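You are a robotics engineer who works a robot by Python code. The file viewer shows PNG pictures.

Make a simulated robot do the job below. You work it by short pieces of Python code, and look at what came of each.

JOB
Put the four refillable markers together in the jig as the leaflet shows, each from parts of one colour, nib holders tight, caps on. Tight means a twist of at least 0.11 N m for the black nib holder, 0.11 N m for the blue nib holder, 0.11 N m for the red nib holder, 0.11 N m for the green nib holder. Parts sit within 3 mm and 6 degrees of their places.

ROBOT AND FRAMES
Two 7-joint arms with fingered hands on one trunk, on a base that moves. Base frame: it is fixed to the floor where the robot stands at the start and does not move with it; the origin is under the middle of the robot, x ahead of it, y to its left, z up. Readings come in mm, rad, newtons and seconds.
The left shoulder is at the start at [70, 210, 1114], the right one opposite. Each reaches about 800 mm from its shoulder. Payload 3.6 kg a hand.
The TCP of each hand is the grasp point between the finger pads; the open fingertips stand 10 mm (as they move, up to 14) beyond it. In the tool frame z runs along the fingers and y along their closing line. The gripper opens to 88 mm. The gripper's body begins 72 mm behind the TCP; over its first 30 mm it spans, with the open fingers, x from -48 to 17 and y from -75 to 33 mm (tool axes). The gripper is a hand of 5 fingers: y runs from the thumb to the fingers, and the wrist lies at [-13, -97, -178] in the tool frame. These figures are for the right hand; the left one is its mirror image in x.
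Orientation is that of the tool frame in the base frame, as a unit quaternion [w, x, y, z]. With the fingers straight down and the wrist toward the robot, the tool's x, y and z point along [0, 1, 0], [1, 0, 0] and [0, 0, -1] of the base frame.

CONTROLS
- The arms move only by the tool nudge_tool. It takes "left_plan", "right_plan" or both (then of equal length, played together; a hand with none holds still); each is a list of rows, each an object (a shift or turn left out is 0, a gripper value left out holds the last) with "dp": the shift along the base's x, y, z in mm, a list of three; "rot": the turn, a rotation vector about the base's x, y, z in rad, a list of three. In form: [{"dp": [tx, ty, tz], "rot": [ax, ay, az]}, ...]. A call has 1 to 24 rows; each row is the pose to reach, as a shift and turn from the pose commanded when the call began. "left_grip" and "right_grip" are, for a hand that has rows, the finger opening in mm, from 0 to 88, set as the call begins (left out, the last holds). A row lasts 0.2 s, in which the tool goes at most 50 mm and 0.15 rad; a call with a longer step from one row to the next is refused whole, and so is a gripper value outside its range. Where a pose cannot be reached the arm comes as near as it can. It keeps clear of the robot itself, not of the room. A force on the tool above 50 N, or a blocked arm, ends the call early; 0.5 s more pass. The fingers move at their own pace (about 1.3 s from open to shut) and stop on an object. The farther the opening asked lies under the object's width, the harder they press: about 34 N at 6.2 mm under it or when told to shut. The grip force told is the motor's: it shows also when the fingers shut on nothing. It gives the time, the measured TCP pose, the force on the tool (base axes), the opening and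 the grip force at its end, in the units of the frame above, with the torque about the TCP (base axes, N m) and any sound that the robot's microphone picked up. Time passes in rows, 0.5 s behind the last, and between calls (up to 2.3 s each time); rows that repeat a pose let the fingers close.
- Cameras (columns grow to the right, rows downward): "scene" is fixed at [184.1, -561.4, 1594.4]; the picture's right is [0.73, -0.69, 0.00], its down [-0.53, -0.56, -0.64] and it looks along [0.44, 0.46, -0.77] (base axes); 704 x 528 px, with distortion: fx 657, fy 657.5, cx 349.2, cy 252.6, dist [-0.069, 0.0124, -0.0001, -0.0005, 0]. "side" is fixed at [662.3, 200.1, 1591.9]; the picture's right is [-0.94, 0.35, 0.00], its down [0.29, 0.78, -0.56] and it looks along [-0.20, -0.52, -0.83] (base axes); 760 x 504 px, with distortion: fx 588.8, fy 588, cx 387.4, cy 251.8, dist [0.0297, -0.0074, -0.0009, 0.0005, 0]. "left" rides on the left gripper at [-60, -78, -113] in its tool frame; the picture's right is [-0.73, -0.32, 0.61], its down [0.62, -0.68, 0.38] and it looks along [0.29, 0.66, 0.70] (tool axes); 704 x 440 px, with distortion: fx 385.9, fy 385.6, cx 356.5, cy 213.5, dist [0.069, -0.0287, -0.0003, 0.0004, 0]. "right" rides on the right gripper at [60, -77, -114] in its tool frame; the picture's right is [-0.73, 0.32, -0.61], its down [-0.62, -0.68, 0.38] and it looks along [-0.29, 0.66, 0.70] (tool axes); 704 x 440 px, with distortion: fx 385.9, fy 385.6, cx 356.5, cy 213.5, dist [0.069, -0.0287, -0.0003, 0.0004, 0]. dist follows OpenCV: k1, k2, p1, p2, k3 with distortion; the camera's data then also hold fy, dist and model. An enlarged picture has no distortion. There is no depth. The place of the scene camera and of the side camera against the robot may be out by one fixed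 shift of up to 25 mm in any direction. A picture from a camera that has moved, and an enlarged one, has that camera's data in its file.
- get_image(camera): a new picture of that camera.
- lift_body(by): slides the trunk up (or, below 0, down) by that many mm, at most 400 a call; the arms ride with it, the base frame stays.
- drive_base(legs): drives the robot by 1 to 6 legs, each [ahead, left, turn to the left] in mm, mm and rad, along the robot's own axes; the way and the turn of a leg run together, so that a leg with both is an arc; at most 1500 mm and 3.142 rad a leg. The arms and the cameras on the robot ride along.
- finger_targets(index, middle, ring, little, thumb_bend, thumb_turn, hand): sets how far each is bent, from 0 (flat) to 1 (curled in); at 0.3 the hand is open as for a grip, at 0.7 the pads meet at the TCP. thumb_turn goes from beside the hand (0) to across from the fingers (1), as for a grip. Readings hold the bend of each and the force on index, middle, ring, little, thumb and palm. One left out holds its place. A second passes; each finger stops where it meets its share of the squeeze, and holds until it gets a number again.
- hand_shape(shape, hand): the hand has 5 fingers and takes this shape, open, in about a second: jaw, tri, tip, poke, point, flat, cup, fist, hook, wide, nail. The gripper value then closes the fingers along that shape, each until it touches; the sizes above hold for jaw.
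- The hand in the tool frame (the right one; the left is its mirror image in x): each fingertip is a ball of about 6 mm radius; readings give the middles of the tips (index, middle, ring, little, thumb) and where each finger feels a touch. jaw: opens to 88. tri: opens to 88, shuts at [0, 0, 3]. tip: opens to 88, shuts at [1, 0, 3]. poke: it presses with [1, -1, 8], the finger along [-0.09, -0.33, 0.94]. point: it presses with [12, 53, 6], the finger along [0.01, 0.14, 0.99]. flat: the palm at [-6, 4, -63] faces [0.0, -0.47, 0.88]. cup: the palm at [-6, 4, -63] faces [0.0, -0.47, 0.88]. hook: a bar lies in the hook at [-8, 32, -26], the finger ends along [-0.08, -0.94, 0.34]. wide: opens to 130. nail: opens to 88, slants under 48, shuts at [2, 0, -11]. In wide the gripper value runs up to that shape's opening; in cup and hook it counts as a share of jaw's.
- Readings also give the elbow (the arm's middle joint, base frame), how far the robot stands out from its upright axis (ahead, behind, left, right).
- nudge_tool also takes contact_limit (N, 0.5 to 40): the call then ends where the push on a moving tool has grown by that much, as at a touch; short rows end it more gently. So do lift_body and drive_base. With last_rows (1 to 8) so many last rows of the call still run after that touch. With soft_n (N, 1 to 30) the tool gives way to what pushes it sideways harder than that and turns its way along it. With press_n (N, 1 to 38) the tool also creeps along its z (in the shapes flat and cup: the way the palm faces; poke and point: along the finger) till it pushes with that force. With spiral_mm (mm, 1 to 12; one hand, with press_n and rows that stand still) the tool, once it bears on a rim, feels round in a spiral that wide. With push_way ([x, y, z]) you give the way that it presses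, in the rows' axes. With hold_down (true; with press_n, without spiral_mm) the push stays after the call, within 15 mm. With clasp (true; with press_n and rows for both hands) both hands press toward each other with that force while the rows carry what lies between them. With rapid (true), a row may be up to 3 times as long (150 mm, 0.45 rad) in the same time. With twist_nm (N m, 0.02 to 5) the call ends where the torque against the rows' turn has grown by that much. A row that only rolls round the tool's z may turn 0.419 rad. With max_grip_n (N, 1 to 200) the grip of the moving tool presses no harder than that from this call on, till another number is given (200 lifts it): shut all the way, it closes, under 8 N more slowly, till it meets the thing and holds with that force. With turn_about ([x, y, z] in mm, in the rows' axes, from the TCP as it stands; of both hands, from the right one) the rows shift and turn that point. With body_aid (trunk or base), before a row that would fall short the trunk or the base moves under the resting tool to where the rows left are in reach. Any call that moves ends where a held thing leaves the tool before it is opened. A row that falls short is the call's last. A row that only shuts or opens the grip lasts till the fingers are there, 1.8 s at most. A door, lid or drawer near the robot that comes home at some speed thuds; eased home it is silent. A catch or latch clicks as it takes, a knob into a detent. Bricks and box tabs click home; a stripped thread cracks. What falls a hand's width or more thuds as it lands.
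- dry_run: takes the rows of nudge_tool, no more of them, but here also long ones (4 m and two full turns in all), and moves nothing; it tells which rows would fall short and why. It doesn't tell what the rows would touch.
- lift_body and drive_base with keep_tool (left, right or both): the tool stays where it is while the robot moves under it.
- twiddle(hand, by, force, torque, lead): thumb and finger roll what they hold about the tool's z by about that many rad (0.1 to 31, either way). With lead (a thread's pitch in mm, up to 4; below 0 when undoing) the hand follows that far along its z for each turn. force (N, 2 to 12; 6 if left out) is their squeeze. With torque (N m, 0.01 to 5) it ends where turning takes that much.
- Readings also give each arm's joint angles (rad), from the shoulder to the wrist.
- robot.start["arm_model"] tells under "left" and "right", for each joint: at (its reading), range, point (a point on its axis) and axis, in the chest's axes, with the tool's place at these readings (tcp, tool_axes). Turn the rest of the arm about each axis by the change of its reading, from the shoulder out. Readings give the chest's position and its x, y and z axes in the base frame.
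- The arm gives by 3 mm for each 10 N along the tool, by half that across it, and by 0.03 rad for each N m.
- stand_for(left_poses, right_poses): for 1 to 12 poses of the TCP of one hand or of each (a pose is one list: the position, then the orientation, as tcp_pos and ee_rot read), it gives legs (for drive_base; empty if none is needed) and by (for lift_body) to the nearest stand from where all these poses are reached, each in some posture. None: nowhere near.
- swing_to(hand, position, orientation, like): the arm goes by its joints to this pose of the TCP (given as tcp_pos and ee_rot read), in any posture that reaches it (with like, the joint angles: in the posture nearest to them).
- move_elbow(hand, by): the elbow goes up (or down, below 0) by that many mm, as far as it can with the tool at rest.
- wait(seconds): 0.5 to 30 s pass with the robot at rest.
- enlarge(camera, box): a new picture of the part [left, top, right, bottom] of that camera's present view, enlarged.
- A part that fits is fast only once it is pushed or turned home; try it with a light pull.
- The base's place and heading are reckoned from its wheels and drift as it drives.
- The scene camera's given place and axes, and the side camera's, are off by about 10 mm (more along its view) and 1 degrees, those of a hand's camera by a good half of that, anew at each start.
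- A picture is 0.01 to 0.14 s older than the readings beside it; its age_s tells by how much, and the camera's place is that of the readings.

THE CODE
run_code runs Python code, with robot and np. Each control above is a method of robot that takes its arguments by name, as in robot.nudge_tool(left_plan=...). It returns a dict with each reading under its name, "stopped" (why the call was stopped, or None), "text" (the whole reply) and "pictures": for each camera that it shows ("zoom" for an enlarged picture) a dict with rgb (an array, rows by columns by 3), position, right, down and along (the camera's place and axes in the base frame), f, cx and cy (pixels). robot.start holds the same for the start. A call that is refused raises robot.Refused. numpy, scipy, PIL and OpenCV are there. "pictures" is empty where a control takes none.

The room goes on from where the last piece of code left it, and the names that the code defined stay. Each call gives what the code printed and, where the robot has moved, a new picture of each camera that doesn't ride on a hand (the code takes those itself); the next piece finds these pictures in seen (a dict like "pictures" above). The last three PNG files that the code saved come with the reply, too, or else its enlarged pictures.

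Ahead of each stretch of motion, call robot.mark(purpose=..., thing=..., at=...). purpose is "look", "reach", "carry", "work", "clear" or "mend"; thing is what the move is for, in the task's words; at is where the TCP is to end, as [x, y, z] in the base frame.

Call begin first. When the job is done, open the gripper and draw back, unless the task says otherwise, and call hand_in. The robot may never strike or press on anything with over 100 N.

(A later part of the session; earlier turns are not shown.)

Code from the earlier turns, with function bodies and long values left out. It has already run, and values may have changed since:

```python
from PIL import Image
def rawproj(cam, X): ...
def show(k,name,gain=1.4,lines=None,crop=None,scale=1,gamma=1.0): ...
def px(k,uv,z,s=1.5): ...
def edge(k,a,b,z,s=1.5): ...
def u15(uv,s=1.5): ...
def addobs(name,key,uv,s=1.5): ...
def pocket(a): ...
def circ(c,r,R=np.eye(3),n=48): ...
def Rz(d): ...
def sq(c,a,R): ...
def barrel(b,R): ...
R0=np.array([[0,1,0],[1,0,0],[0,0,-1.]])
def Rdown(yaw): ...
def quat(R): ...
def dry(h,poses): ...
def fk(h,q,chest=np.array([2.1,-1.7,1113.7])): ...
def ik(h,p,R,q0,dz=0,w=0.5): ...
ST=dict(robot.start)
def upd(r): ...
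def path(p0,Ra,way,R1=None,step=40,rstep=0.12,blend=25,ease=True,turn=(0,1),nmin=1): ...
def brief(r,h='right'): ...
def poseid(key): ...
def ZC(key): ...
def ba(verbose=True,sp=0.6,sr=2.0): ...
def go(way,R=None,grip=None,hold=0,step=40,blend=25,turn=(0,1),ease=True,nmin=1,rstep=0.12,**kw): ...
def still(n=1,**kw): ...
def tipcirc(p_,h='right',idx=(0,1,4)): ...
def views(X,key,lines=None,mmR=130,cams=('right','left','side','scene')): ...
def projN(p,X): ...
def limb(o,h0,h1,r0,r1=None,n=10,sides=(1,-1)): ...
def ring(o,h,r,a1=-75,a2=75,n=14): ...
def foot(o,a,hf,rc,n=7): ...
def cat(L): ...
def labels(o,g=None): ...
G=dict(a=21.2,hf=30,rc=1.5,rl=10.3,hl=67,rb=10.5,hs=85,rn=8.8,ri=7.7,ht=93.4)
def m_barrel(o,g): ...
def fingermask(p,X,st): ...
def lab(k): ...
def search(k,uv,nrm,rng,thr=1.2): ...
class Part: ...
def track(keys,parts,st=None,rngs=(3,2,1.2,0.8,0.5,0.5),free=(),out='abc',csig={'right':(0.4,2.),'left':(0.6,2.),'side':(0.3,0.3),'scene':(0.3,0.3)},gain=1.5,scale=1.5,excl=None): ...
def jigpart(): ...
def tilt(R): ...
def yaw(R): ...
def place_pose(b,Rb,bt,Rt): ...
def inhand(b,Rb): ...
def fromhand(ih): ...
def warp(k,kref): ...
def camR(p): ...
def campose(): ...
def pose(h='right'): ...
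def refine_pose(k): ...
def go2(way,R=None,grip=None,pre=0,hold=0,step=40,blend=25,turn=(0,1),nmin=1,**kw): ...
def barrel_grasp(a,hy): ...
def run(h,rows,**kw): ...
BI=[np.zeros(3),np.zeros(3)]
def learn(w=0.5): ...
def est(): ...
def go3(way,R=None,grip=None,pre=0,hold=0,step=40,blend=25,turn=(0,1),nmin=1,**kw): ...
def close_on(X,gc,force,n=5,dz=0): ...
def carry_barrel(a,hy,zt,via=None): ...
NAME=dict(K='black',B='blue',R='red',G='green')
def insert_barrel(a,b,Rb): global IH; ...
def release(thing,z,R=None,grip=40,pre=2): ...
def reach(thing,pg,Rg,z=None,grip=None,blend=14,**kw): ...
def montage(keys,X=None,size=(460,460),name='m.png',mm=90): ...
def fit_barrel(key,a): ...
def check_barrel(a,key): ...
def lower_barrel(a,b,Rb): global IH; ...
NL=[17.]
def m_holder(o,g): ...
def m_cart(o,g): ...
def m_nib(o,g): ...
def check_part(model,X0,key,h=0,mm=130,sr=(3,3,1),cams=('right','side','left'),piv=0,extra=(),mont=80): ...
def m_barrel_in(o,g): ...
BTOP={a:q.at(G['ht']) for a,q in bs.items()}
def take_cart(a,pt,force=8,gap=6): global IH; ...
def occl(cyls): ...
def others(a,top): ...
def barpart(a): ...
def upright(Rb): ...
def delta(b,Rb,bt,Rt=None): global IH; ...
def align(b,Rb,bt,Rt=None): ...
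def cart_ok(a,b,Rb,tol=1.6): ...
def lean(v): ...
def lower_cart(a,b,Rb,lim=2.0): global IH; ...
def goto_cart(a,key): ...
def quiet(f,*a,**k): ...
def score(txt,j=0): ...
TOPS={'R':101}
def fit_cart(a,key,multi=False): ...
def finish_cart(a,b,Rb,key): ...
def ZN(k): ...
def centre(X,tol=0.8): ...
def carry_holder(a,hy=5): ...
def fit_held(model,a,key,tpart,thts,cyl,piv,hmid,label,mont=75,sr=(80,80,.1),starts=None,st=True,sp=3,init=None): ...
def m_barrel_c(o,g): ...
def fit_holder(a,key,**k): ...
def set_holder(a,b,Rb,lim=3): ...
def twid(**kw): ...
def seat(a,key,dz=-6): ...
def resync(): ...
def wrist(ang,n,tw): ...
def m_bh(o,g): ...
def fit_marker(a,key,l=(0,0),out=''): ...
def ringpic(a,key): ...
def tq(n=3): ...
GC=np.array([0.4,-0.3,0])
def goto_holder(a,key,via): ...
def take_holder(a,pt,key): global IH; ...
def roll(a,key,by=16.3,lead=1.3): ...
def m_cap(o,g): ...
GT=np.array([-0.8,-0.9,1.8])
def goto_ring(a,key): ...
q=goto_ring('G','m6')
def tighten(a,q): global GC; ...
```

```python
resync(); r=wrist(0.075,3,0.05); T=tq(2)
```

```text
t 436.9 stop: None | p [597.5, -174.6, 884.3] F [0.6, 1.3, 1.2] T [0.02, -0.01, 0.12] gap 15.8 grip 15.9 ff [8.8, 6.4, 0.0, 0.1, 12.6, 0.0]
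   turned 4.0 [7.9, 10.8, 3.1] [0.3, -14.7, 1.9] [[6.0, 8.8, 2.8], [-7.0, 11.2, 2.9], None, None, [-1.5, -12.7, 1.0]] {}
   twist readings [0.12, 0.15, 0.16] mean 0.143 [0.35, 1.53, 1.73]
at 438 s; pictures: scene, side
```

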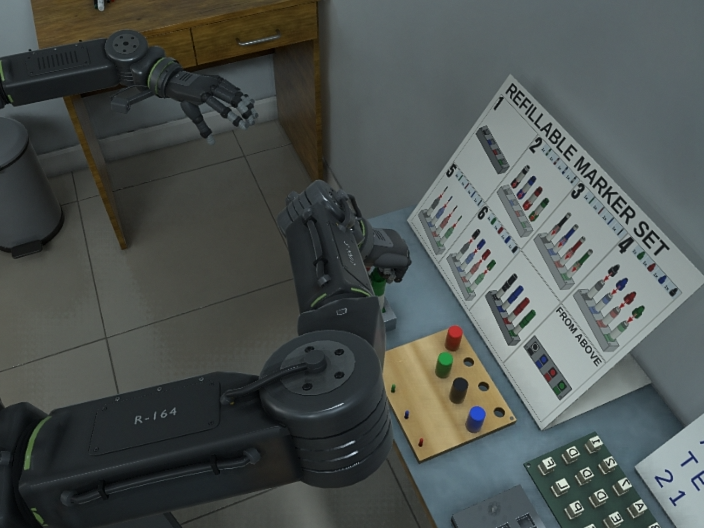

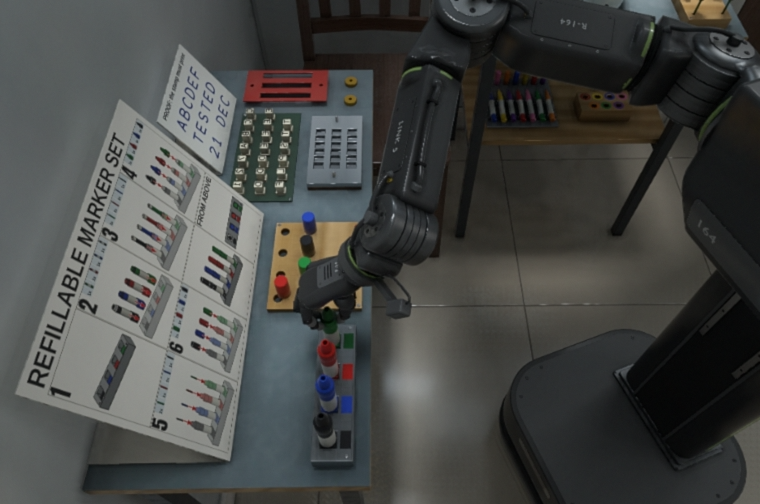

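```python
def tighten(a,q,tw=0.165):
    global GC
    GC=np.r_[GT[:2],0]; p,R=pose(); d=q.at(84.4+9)-(p+R@GT); d[2]=min(d[2],0.3); print('   centring',d); assert np.linalg.norm(d)<4
    robot.mark(purpose='work',thing=NAME[a]+' nib holder',at=(p+d).tolist())
    r=run('right',[{'dp':d.tolist()}]*7,right_grip=0,max_grip_n=16); print(r['right_fingertips'][:2],r['right_fingertips'][4])
    im0=ringpic(a,'t0'); r=wrist(0.8,24,tw); im1=ringpic(a,'t1'); Image.fromarray(np.hstack([im0,im1])).save('a.png')
    if r['stopped'] and 'torque' in r['stopped']: return tq(2)
resync(); release('green nib holder',927,Rdown(-5),grip=37)
q=goto_ring('R','m7'); T=tighten('R',q)
```

```text
t 440.5 stop: None | p [597.1, -175.7, 929.9] F [0.3, 0.2, 0.3] T [0.01, -0.01, -0.05] gap 37.5 grip 0.1 ff [0.1, 0.0, 0.0, 0.0, 0.1, 0.1]
   rows 5 err [-1.82 -0.29  1.33] rot err mrad [ 0.26 -3.44 -4.64]
t 442.7 stop: None | p [615.4, -132.5, 886.2] F [0.3, -0.1, -0.1] T [0.01, -0.01, -0.01] gap 37.5 grip 0.1 ff [0.0, 0.0, 0.0, 0.0, 0.1, 0.0]
   rows 9 err [-0.01 -1.49  1.24] rot err mrad [ 3.4  -3.49 -5.11]
(294, 355) foot - pocket [  0.17   0.28 -23.75] lean [ 0.14 -0.01] ring in hand [0.79 0.02 3.69]
   true-cmd [-0.03 -2.75  1.86] [-0.57 -3.98 -4.98]
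   centring [ 0.27  1.82 -1.88]
t 444.7 stop: None | p [613.2, -132.1, 882.3] F [-0.1, 0.3, -0.5] T [-0.01, 0.03, -0.02] gap 16.6 grip 13.5 ff [6.4, 5.6, 0.0, 0.1, 11.6, 0.1]
[[8.9, 12.3, 3.2], [-7.0, 14.3, 4.0]] [-0.1, -15.8, 1.2]
t 450.2 stop: stopped in row 16 (right hand): the torque grew by the amount asked; the commanded pose is now the measured one | p [616.6, -130.5, 883.3] F [-0.5, 0.5, -0.5] T [0.03, 0.03, 0.08] gap 14.5 grip 15.8 ff [10.9, 6.0, 0.1, 0.0, 15.5, 0.0]
   turned 26.8 [6.7, 11.9, 2.6] [-0.3, -15.6, 2.8] [[5.5, 8.9, 2.7], [-7.3, 10.0, 3.5], None, None, [0.1, -11.7, 3.4]] {}
   twist readings [0.08, 0.11, 0.13] mean 0.107 [-0.64, 0.48, -0.08]
at 451 s; pictures: scene, side, m.png, a.png
```

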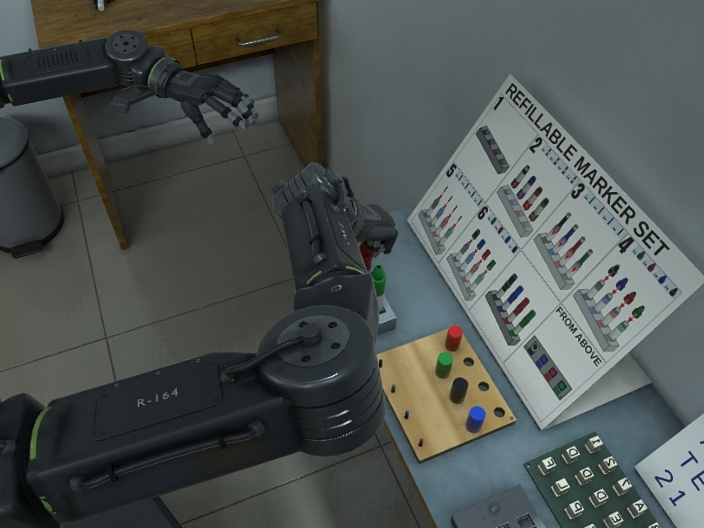

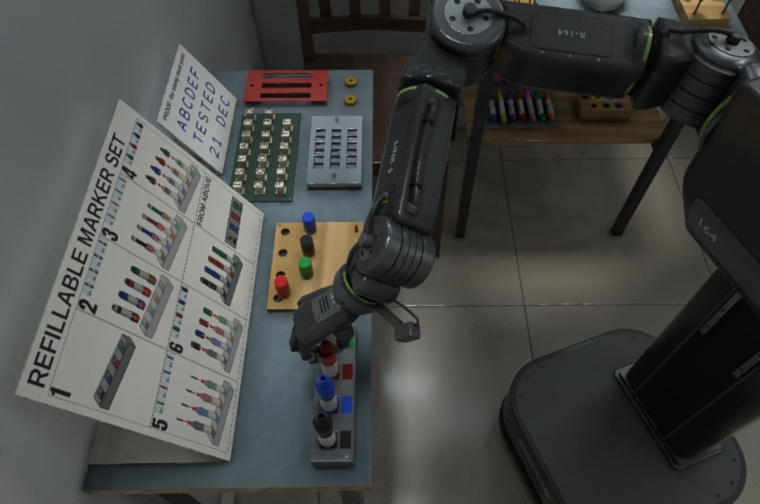

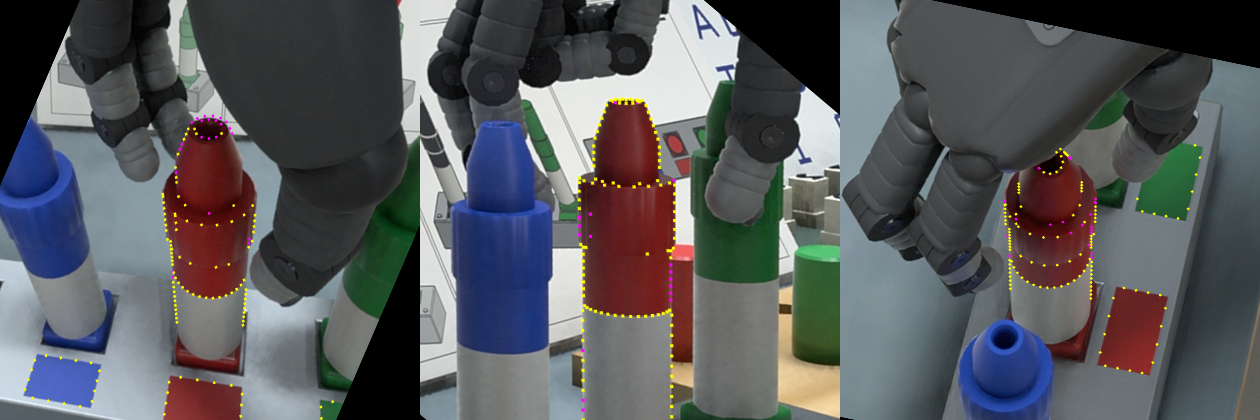

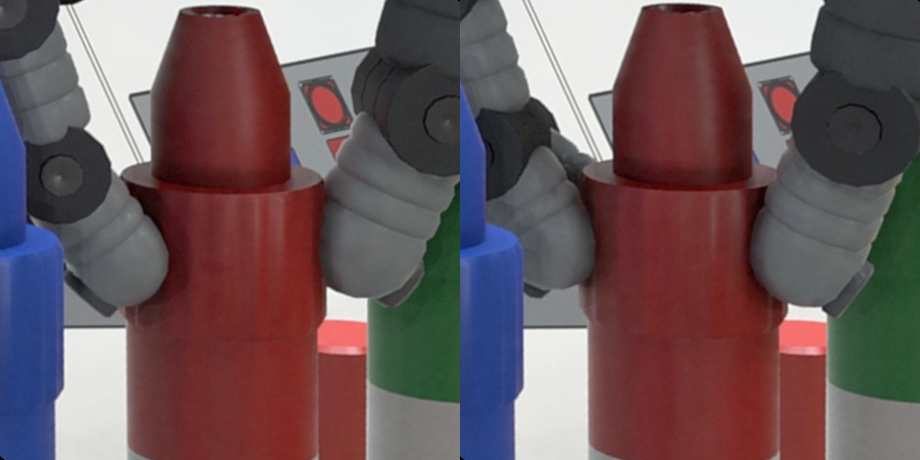

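```python
resync(); r=wrist(0.15,5,0.1); T=tq(3)
```

```text
t 453.0 stop: None | p [616.7, -130.2, 883.2] F [0.0, -0.2, 0.4] T [-0.01, 0.01, 0.18] gap 14.5 grip 16.7 ff [10.7, 6.8, 0.0, 0.0, 16.0, 0.0]
   turned 8.6 [6.7, 11.9, 2.6] [-1.3, -15.5, 3.0] [[5.5, 8.6, 3.1], [-7.1, 10.6, 2.7], None, None, [-1.3, -12.5, 2.7]] {}
   twist readings [0.18, 0.15, 0.15, 0.15] mean 0.158 [-0.25, 0.02, -0.05]
at 455 s; pictures: scene, side
```

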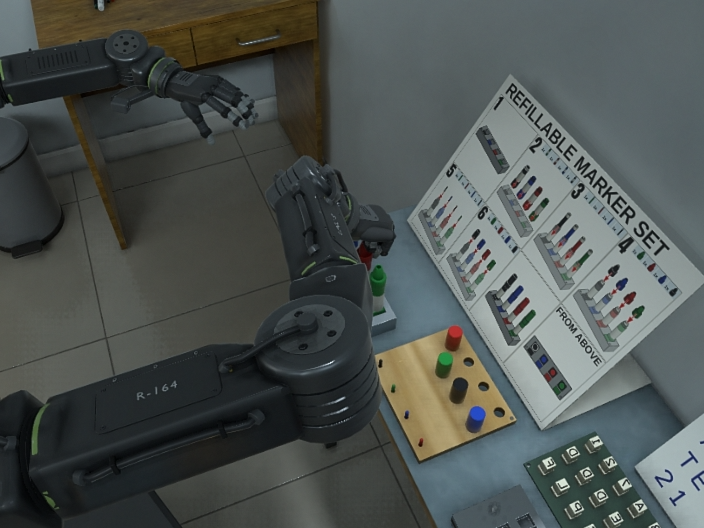

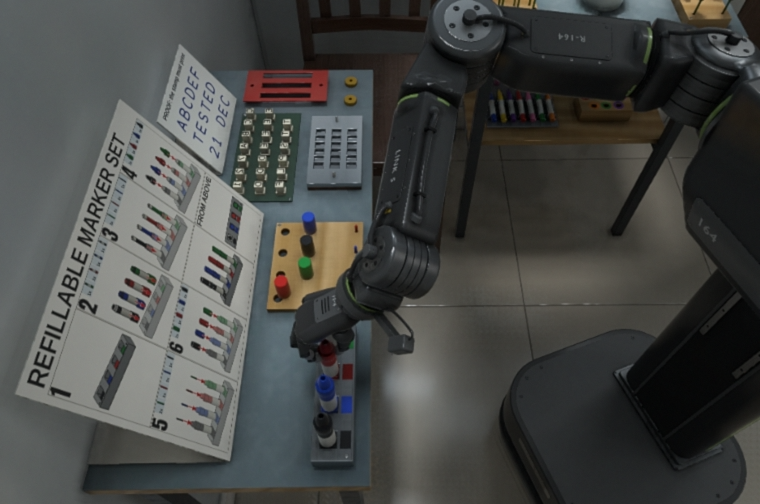

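```python
resync(); release('red nib holder',927,Rdown(-3),grip=37)
BI[0][:]=[0.1,-2.2,0.6]
q=goto_ring('B','m8'); T=tighten('B',q,0.18)
```

```text
t 457.1 stop: None | p [613.4, -129.8, 925.4] F [-0.2, -0.2, 0.5] T [-0.02, 0.02, 0.0] gap 35.8 grip 0.0 ff [0.0, 0.0, 0.1, 0.1, 0.0, 0.0]
   rows 5 err [-1.5   0.18 -1.34] rot err mrad [-1.55 -6.15 -9.79]
t 459.2 stop: None | p [630.9, -86.2, 882.8] F [-0.6, -0.2, 0.0] T [0.0, -0.02, 0.0] gap 35.8 grip 0.0 ff [0.1, 0.0, 0.0, 0.0, 0.1, 0.0]
   rows 8 err [-0.29  0.18 -1.7 ] rot err mrad [ 2.46 -6.   -5.67]
(276, 321) foot - pocket [  0.18   0.58 -23.81] lean [ 0.09 -0.03] ring in hand [-0.56 -0.51  0.71]
   true-cmd [-0.39 -2.56 -0.57] [-2.48 -6.47 -6.18]
   centring [0.27 0.36 0.3 ]
t 461.8 stop: None | p [630.7, -85.7, 882.7] F [0.5, 0.7, 0.3] T [0.0, 0.0, -0.02] gap 14.7 grip 16.0 ff [6.8, 8.4, 0.0, 0.0, 15.3, 0.1]
[[9.2, 11.4, 3.2], [-6.2, 15.3, 3.2]] [0.2, -14.5, 2.6]
t 470.0 stop: None | p [634.5, -83.4, 881.9] F [6.2, 3.3, 0.6] T [-0.03, -0.04, 0.01] gap 8.8 grip 15.7 ff [0.0, 7.4, 0.0, 0.0, 12.1, 0.0]
   turned 45.8 [6.2, 5.4, 1.9] [7.8, -0.9, -0.5] [None, [-6.4, 7.6, 2.6], None, None, [4.6, -2.2, 0.8]] {}
at 470 s; pictures: scene, side, m.png, a.png
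```

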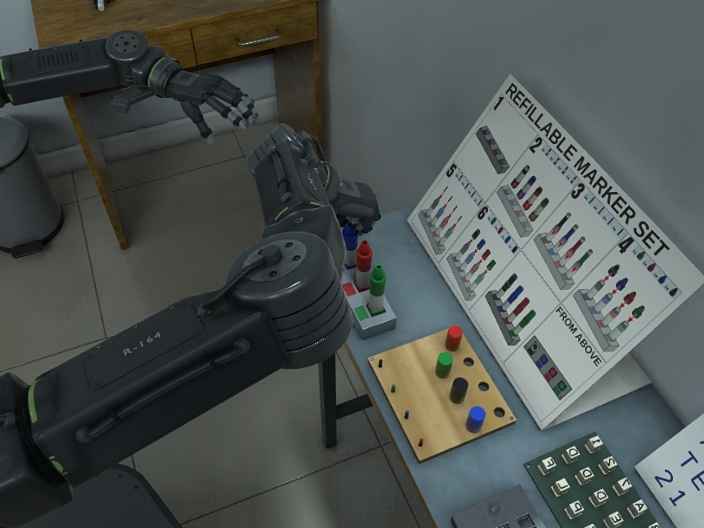

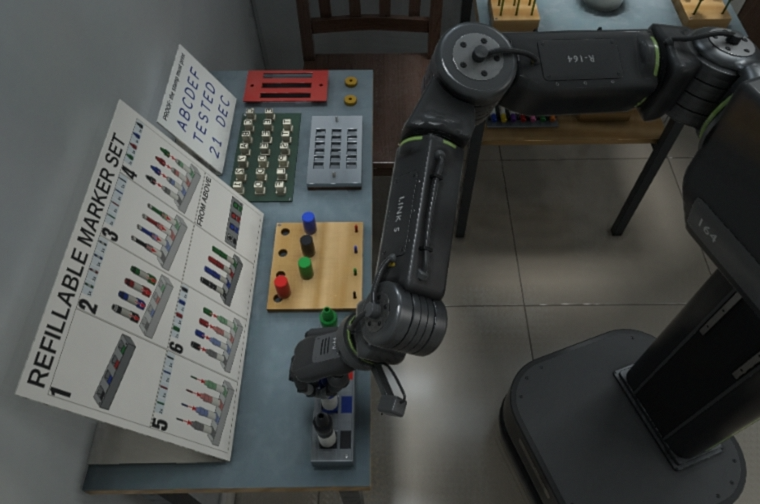

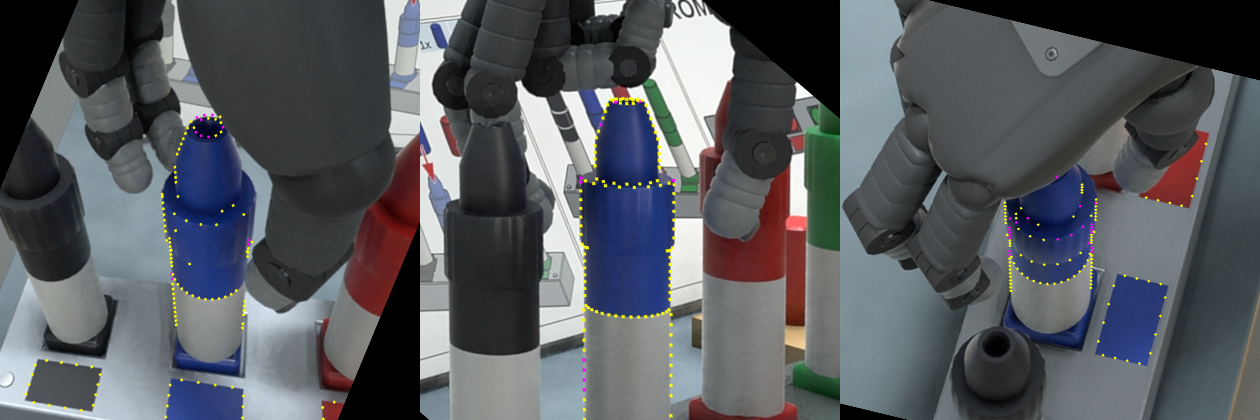

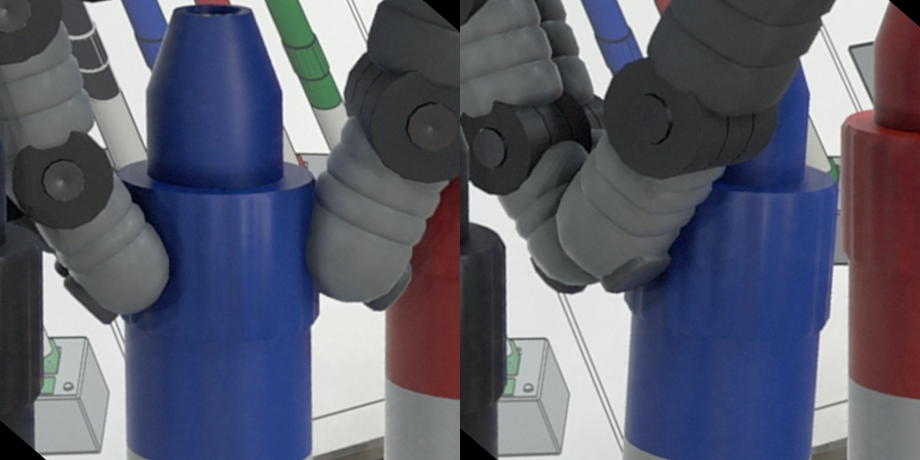

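```python
print(ST['right_bend'],ST['right_fingertips'])
p,R=pose(); robot.mark(purpose='mend',thing='blue nib holder',at=(p+R@[15,0,0]).tolist())
r=upd(robot.finger_targets(hand='right',index=0.52,middle=0.52)); brief(r); print(r['right_fingertips'],r['right_bend'])
q=fit_marker('B','m9',l=(-1,-1))
```

```text
[0.7, 0.66, 1.0, 1.0, 0.68, 0.98] [[6.2, 5.4, 1.9], [-7.0, 10.7, 3.1], [-20.7, -3.9, -55.0], [-31.6, -4.1, -58.5], [7.8, -0.9, -0.5]]
t 471.3 stop: None | p [632.5, -84.1, 882.8] F [1.3, 1.7, 0.2] T [0.02, 0.0, 0.03] gap 11.2 grip 0.7 ff [0.0, 0.0, 0.0, 0.0, 1.9, 0.0]
[[5.0, 24.9, 3.0], [-6.4, 24.8, 3.6], [-20.7, -3.9, -55.0], [-30.1, -4.1, -58.8], [9.5, -0.1, -2.8]] [0.53, 0.53, 1.0, 1.0, 0.81, 0.96]
(153, 171) foot - pocket [  0.79   0.31 -22.92] lean [-2.88 -1.41] ring in hand [-5.97 -2.77  0.3 ]
   true-cmd [-0.79 -1.13 -0.54] [-6.31 -0.71 -6.12]
at 471 s; pictures: scene, side, m.png
```

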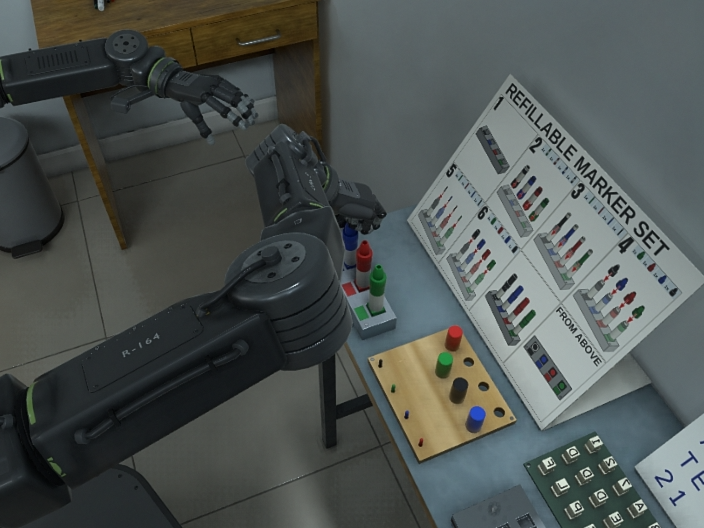

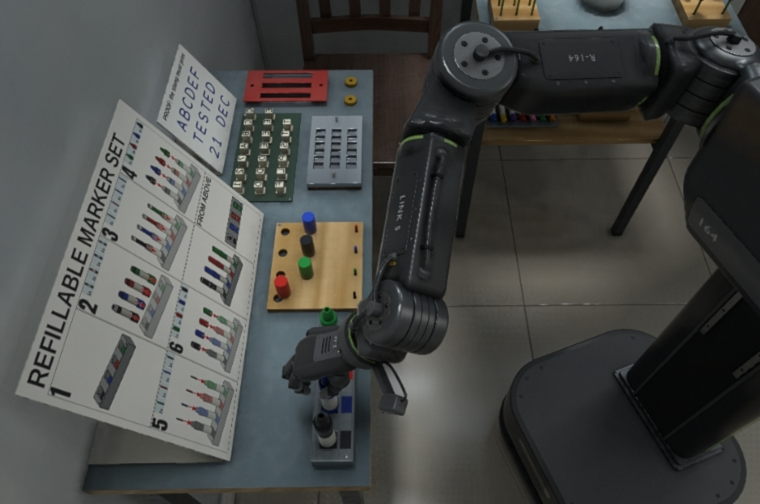

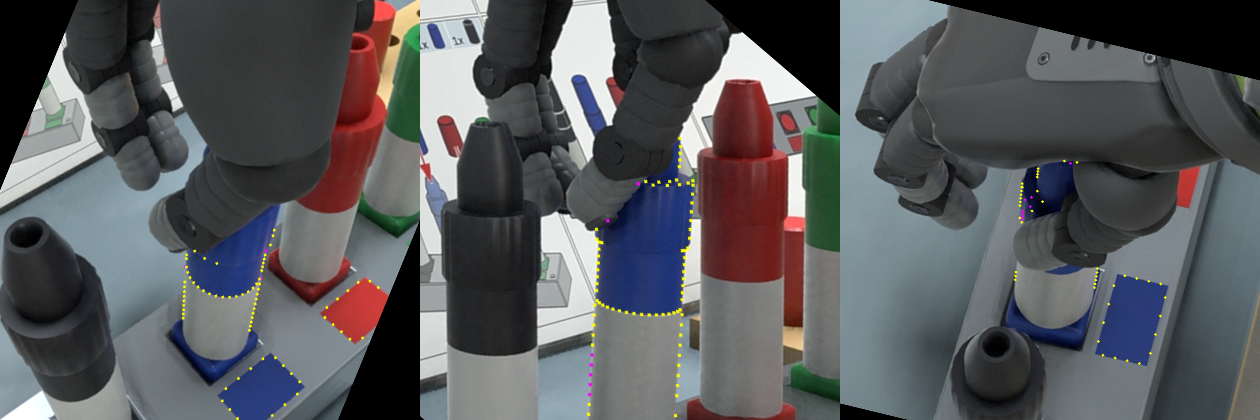

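```python
resync(); p,R=est()
r=go3([p+R@[14,0,-6]],None,step=6); print(r['right_fingertips'][4])
r=run('right',[{'dp':[0,0,0]}]*3,right_grip=44); print(r['right_fingertips'],r['right_shape'])
q=fit_marker('B','m10')
```

```text
t 472.5 stop: None | p [637.6, -72.4, 886.9] F [0.3, 0.0, -0.1] T [0.01, 0.04, 0.01] gap 12.1 grip 0.0 ff [0.0, 0.0, 0.0, 0.0, 0.0, 0.0]
   rows 4 err [ 0.4   0.26 -1.  ] rot err mrad [ 0.35  0.66 -1.51]
[8.9, -0.9, -1.0]
t 473.9 stop: None | p [637.6, -72.4, 886.9] F [0.5, 0.9, 0.2] T [-0.01, -0.03, 0.0] gap 42.4 grip 0.1 ff [0.0, 0.0, 0.0, 0.0, 0.0, 0.0]
[[6.8, 27.2, 2.8], [-6.2, 27.1, 4.5], [-21.1, -5.6, -46.6], [-30.3, -6.2, -51.7], [-0.4, -28.7, 2.9]] tri
(200, 220) foot - pocket [  0.54   0.68 -23.83] lean [ 0.28 -0.23] ring in hand [-15.29   0.54   6.69]
   true-cmd [ 0.3  -1.63 -0.42] [-6.19  1.92 -2.1 ]
at 474 s; pictures: scene, side, m.png
```

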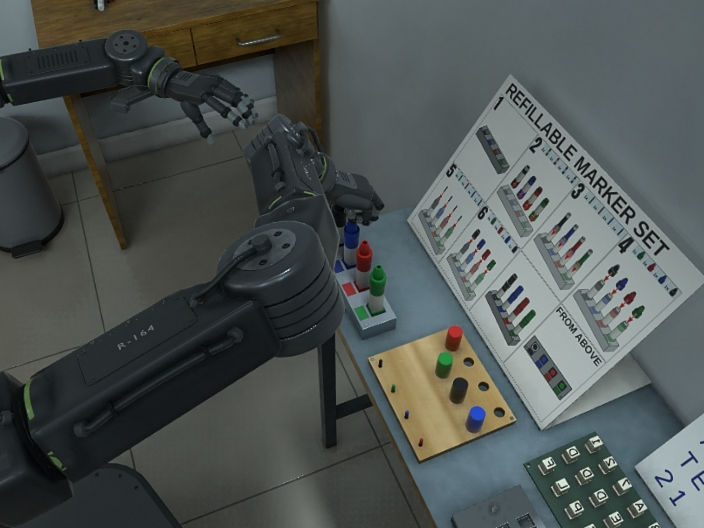

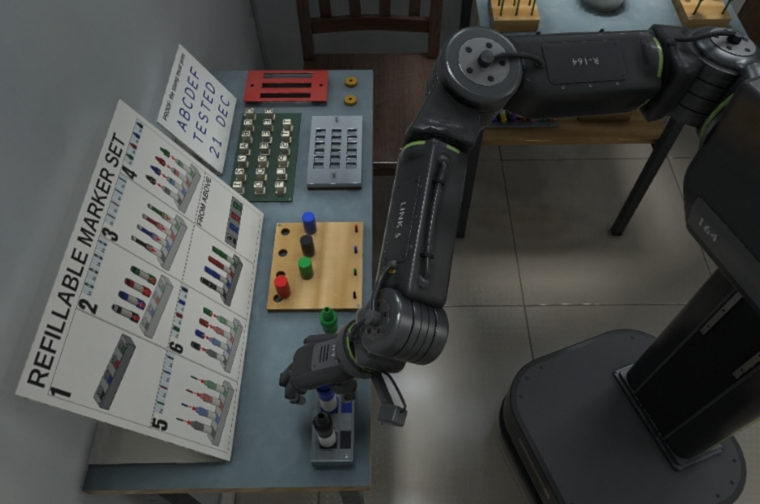

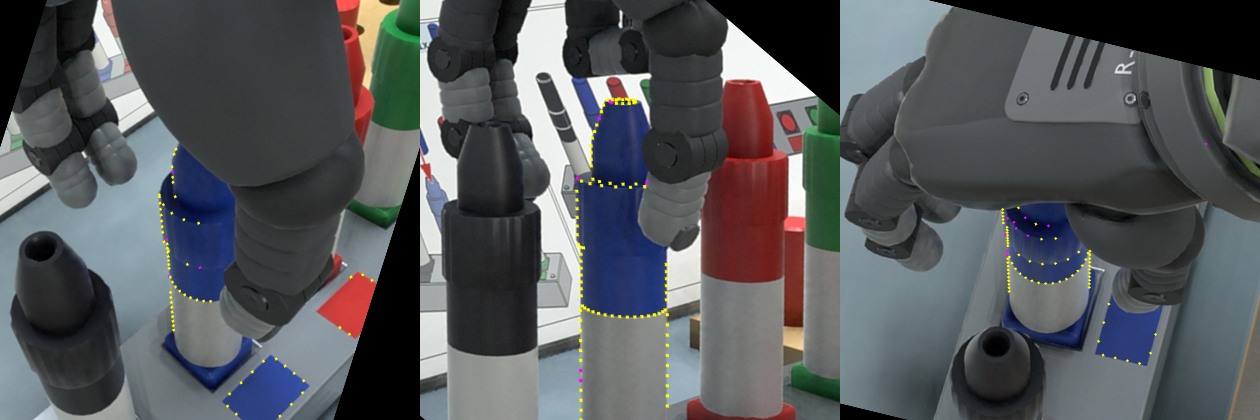

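```python
q=fit_marker('B','b_re0')
p,R=pose(); print(p,yaw(R@R0.T),ST['right_fingertips'],ST['right_opening'] if 'right_opening' in ST else [k for k in ST])
```

```text
(204, 220) foot - pocket [  0.52   0.77 -23.85] lean [ 0.3  -0.32] ring in hand [-15.33   0.56   6.71]
   true-cmd [ 0.3  -1.63 -0.41] [-6.18  1.91 -2.09]
[637.26 -73.39 887.52] -24.305739253974078 [[6.8, 27.2, 2.8], [-6.2, 27.1, 4.5], [-21.1, -5.6, -46.6], [-30.3, -6.2, -51.7], [-0.4, -28.7, 2.9]] ['stopped', 'text', 'time_s', 'left_tcp_pos', 'left_ee_rot', 'left_force', 'left_wrist_torque', 'left_finger_gap', 'left_grip_force', 'left_shape', 'left_bend', 'left_finger forces', 'left_fingertips', 'left_joint angles', 'left_elbow', 'right_tcp_pos', 'right_ee_rot', 'right_force', 'right_wrist_torque', 'right_finger_gap', 'right_grip_force', 'right_shape', 'right_bend', 'right_finger forces', 'right_fingertips', 'right_joint angles', 'right_elbow', 'trunk travel left (down, up)', 'robot x, y, heading', 'stands out', 'chest position', 'chest axes', 'pictures', 'arm_model', "left joints allow a turn about the tool's z of", "right joints allow a turn about the tool's z of", 'left_mean force', 'right_mean force', 'right_touch', 'stopped in row 9 (right hand)', 'stopped in row 7 (right hand)', 'stopped in row 10 (right hand)', 'stopped in row 5 (right hand)', 'stopped in row 13 (right hand)', 'fingers rolled', 'strokes', 'stopped in row 11 (right hand)', 'stopped in row 12 (right hand)', 'stopped in row 21 (right hand)', 'stopped in row 16 (right hand)']
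at 474 s; pictures: m.png
```

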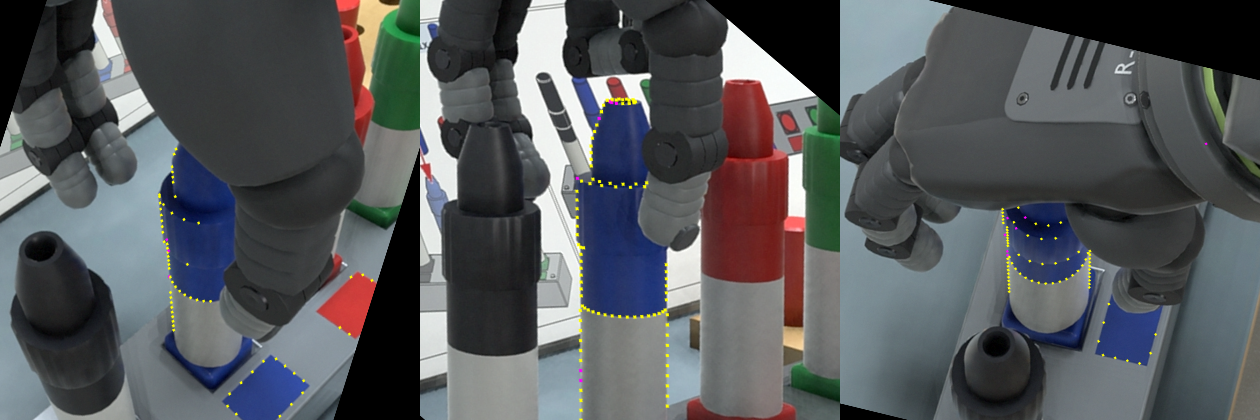

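```python
X=np.r_[q.at(84.4+9)[:2],881.0]; Rg=Rdown(12); pg=X-Rg@GT; p,_=est()
robot.mark(purpose='mend',thing='blue nib holder',at=pg.tolist())
mid=np.r_[p[:2]+0.8*(pg-p)[:2],p[2]-2]
r=go3([mid,pg],Rg,grip=38,blend=4,step=8,turn=(.35,1),nmin=8)
q=fit_marker('B','b_re1')
```

```text
t 476.6 stop: None | p [633.2, -86.7, 883.5] F [0.1, 0.5, -0.3] T [0.03, -0.04, 0.0] gap 37.3 grip 0.1 ff [0.1, 0.0, 0.0, 0.0, 0.0, 0.0]
   rows 10 err [0.94 0.23 0.63] rot err mrad [ 3.26 -5.25 -3.49]
(287, 335) foot - pocket [  0.66   0.38 -23.71] lean [0.14 0.  ] ring in hand [-0.22 -1.48  2.51]
   true-cmd [ 0.86 -1.79  0.43] [-2.92 -6.69 -6.24]
at 477 s; pictures: scene, side, m.png
```

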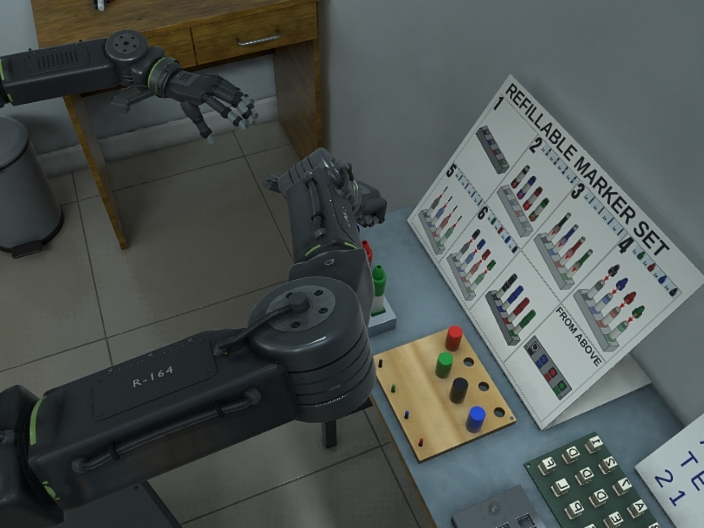

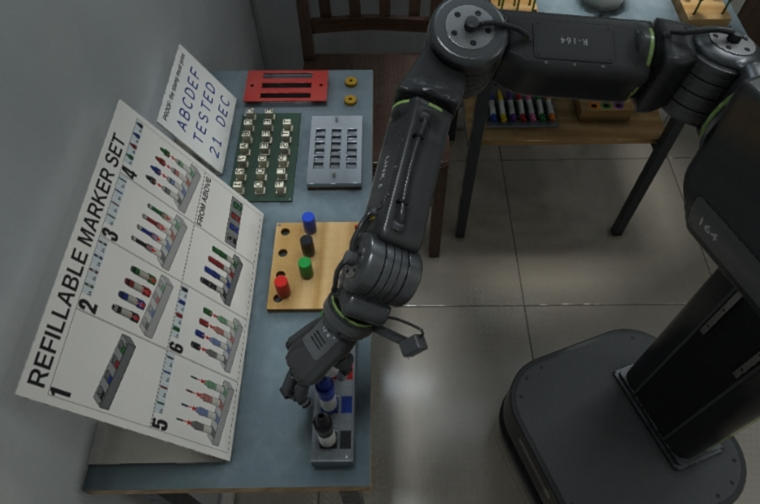

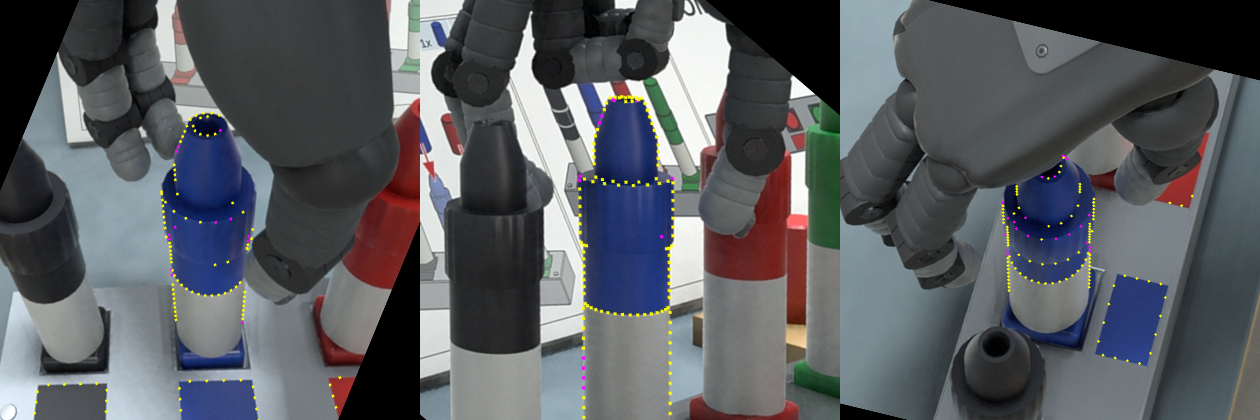

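```python
GC=np.r_[GT[:2],0]; p,R=pose(); d=q.at(84.4+9)-(p+R@GT); d[2]=min(d[2],0.3); print(d)
robot.mark(purpose='work',thing='blue nib holder',at=(p+d).tolist())
r=run('right',[{'dp':d.tolist()}]*7,right_grip=0,max_grip_n=16); print(r['right_fingertips'][:2],r['right_fingertips'][4])
im0=ringpic('B','t0'); r=wrist(0.2,8,0.13); im1=ringpic('B','t1'); Image.fromarray(np.hstack([im0,im1])).save('a.png')
print(r['text'][-400:]); tq(2)
```

```text
[-0.69  0.45 -0.72]
t 478.6 stop: None | p [632.5, -87.0, 884.2] F [-0.6, 0.2, 0.1] T [-0.01, 0.02, -0.03] gap 18.7 grip 11.9 ff [4.6, 4.4, 0.1, 0.1, 10.1, 0.1]
[[7.9, 13.5, 2.8], [-7.9, 14.7, 3.4]] [1.2, -14.4, 1.5]
t 480.8 stop: None | p [632.2, -87.1, 884.1] F [-0.9, 0.8, 0.3] T [-0.03, -0.01, 0.07] gap 17.4 grip 15.9 ff [8.5, 6.3, 0.1, 0.0, 12.5, 0.0]
   turned 11.1 [6.7, 13.1, 3.1] [-2.5, -15.3, 2.6] [[4.7, 10.3, 3.0], [-4.3, 12.4, 2.8], None, None, [-2.5, -10.9, 3.2]] {}
ngles: [1.751, 0.447, -1.986, 1.503, 1.11, -0.96, 1.288]
right_elbow: [357.4, -321.4, 1147.8]
right joints allow a turn about the tool's z of: [1.222, -1.745]
trunk travel left (down, up): [-644.0, 296.0]
robot x, y, heading: [-1.9, -0.1, -0.003]
stands out: [680.0, 267.0, 506.0, 393.0]
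chest position: [4.7, 1.4, 1109.7]
chest axes: [[1.0, 0.0, -0.0033], [0.0, 1.0, -0.0008], [0.0033, 0.0008, 1.0]]
   twist readings [0.07, 0.12, 0.1] mean 0.097 [-0.57, 0.91, 0.51]
at 482 s; pictures: scene, side, a.png
```

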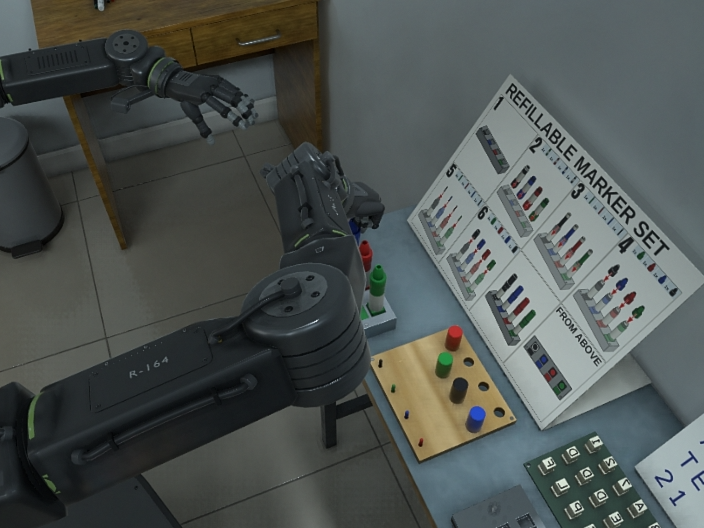

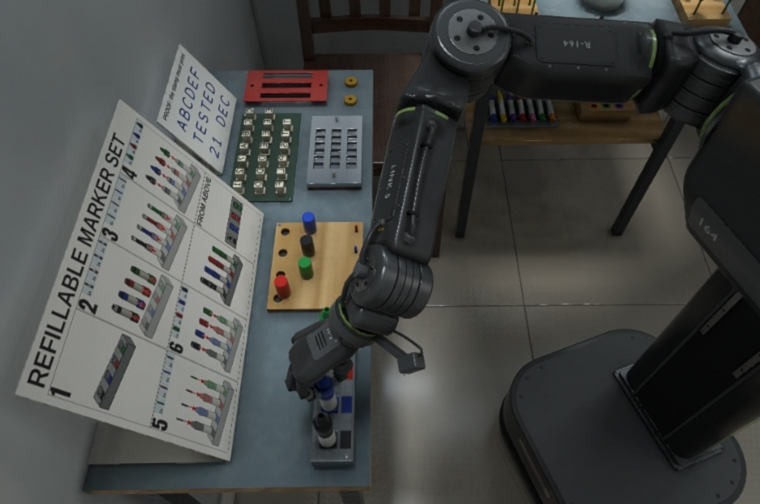

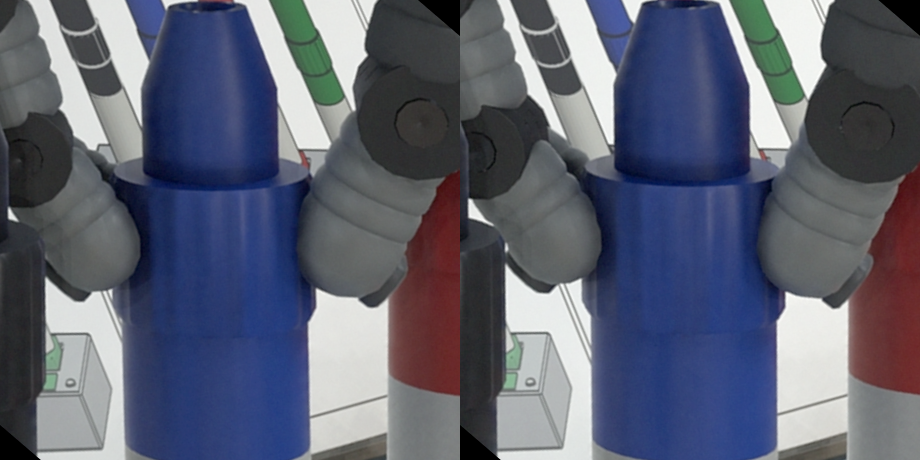

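```python
r=wrist(0.1,4,0.1); im2=ringpic('B','t2'); Image.fromarray(np.hstack([im0,im1,im2])).save('a.png'); tq(3)
```

```text
t 482.9 stop: None | p [631.8, -86.2, 882.4] F [0.6, 1.2, -0.4] T [0.03, -0.01, 0.21] gap 17.1 grip 15.8 ff [10.3, 7.1, 0.1, 0.0, 14.3, 0.1]
   turned 5.3 [6.7, 13.1, 3.1] [-1.8, -15.4, 2.0] [[3.9, 9.4, 3.6], [-7.0, 11.5, 3.2], None, None, [-2.5, -11.2, 1.7]] {}
   twist readings [0.21, 0.18, 0.23, 0.19] mean 0.203 [-0.04, 2.55, 0.34]
at 484 s; pictures: scene, side, a.png
```

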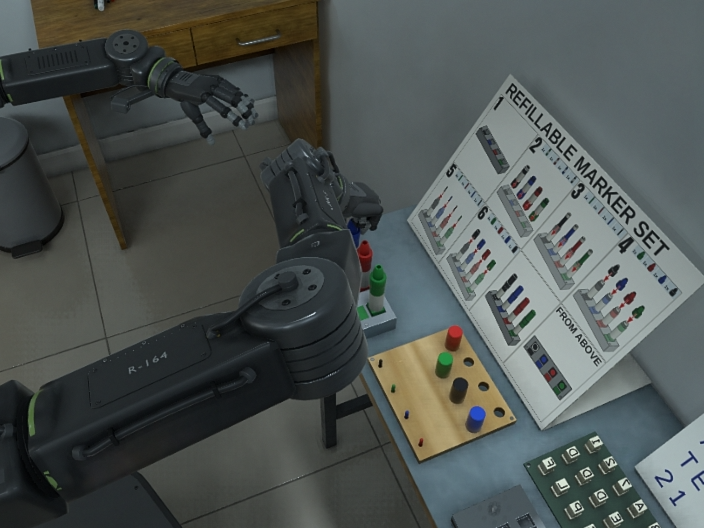

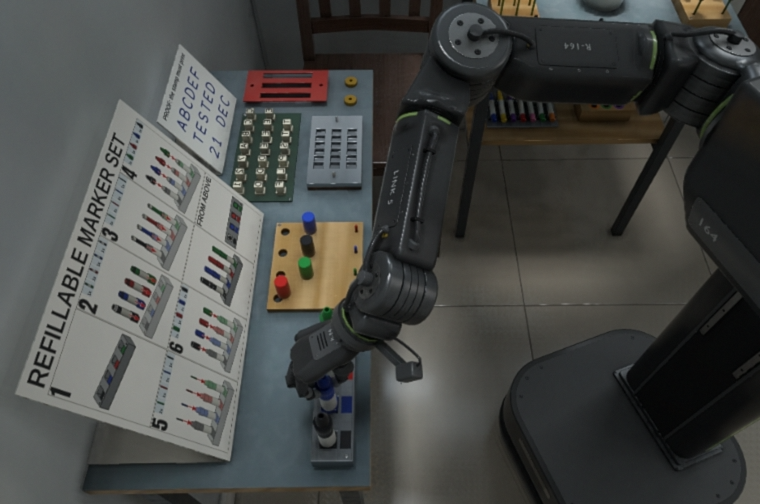

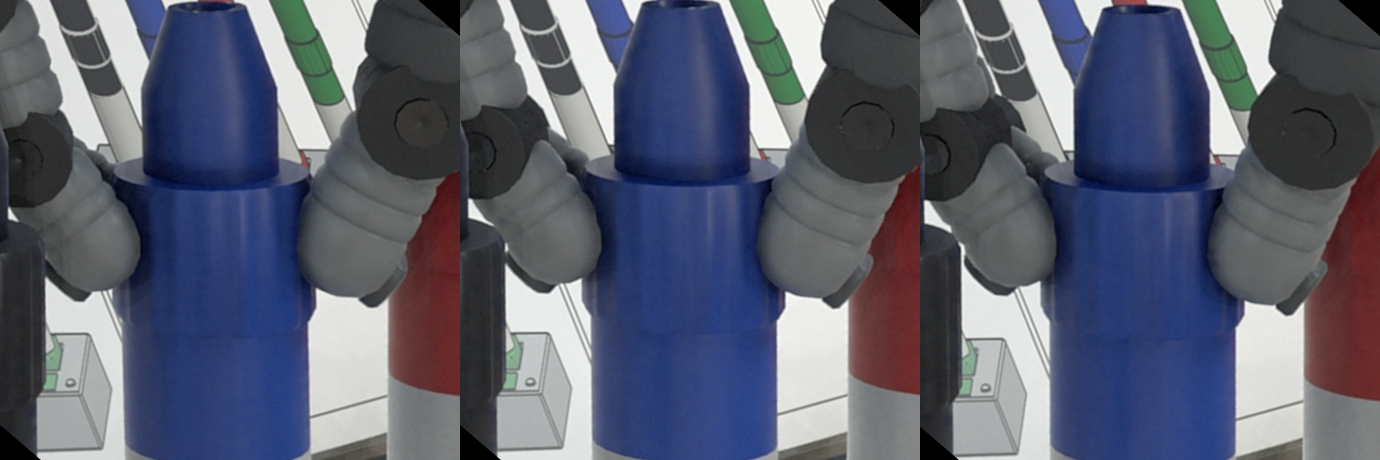

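```python
print([l for l in r['text'].split('\n') if 'sound' in l or 'heard' in l or 'crack' in l])
resync()
r=release('blue nib holder',935,Rdown(0),grip=42,pre=3)
q=fit_marker('B','b_done')
print(G, NL)
```

```text
[]
t 487.1 stop: None | p [632.4, -86.2, 936.5] F [-0.2, -0.3, -0.4] T [0.01, -0.02, -0.03] gap 42.1 grip 0.1 ff [0.0, 0.0, 0.0, 0.0, 0.1, 0.0]
   rows 5 err [1.16 0.84 0.61] rot err mrad [  3.25  -5.24 -10.49]
(334, 383) foot - pocket [  0.06   0.19 -23.65] lean [0.16 0.17] ring in hand [-1.22 -0.96 54.66]
   true-cmd [ 0.4  -0.97  0.74] [ -1.45  -2.25 -12.14]
{'a': np.float64(21.251591856439614), 'hf': np.float64(29.69980758156743), 'rc': np.float64(1.154406768146786), 'rl': np.float64(11.020556787665564), 'hl': np.float64(67.86082823725424), 'rb': np.float64(10.783776090049306), 'hs': np.float64(85.01417250690328), 'rn': np.float64(8.938474895206852), 'ri': np.float64(8.041279880320756), 'ht': np.float64(92.84218465425865), 'Hr': np.float64(11.701723190802205), 'Hh': np.float64(17.543664104838054), 'Hs': np.float64(8.033014210690911), 'Hc': np.float64(26.862203890348194), 'Ht': np.float64(37.68152493639888), 'Hrt': np.float64(4.486517106800021), 'Hri': np.float64(3.1978531494427394), 'Cr': np.float64(10.620720272567816), 'Ch': np.float64(37.788639725942296), 'Kr': np.float64(6.9414479788926995), 'Kw': np.float64(7.191441285921728), 'Kh': np.float64(12.94793555576907), 'Ki': np.float64(2.880668117916932), 'Nr': np.float64(2.4201286955168526), 'KL': 95.0, 'Cr0': np.float64(10.98954256650094), 'Cr1': np.float64(10.485182245008819)} [17.0]
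at 487 s; pictures: scene, side, m.png
```

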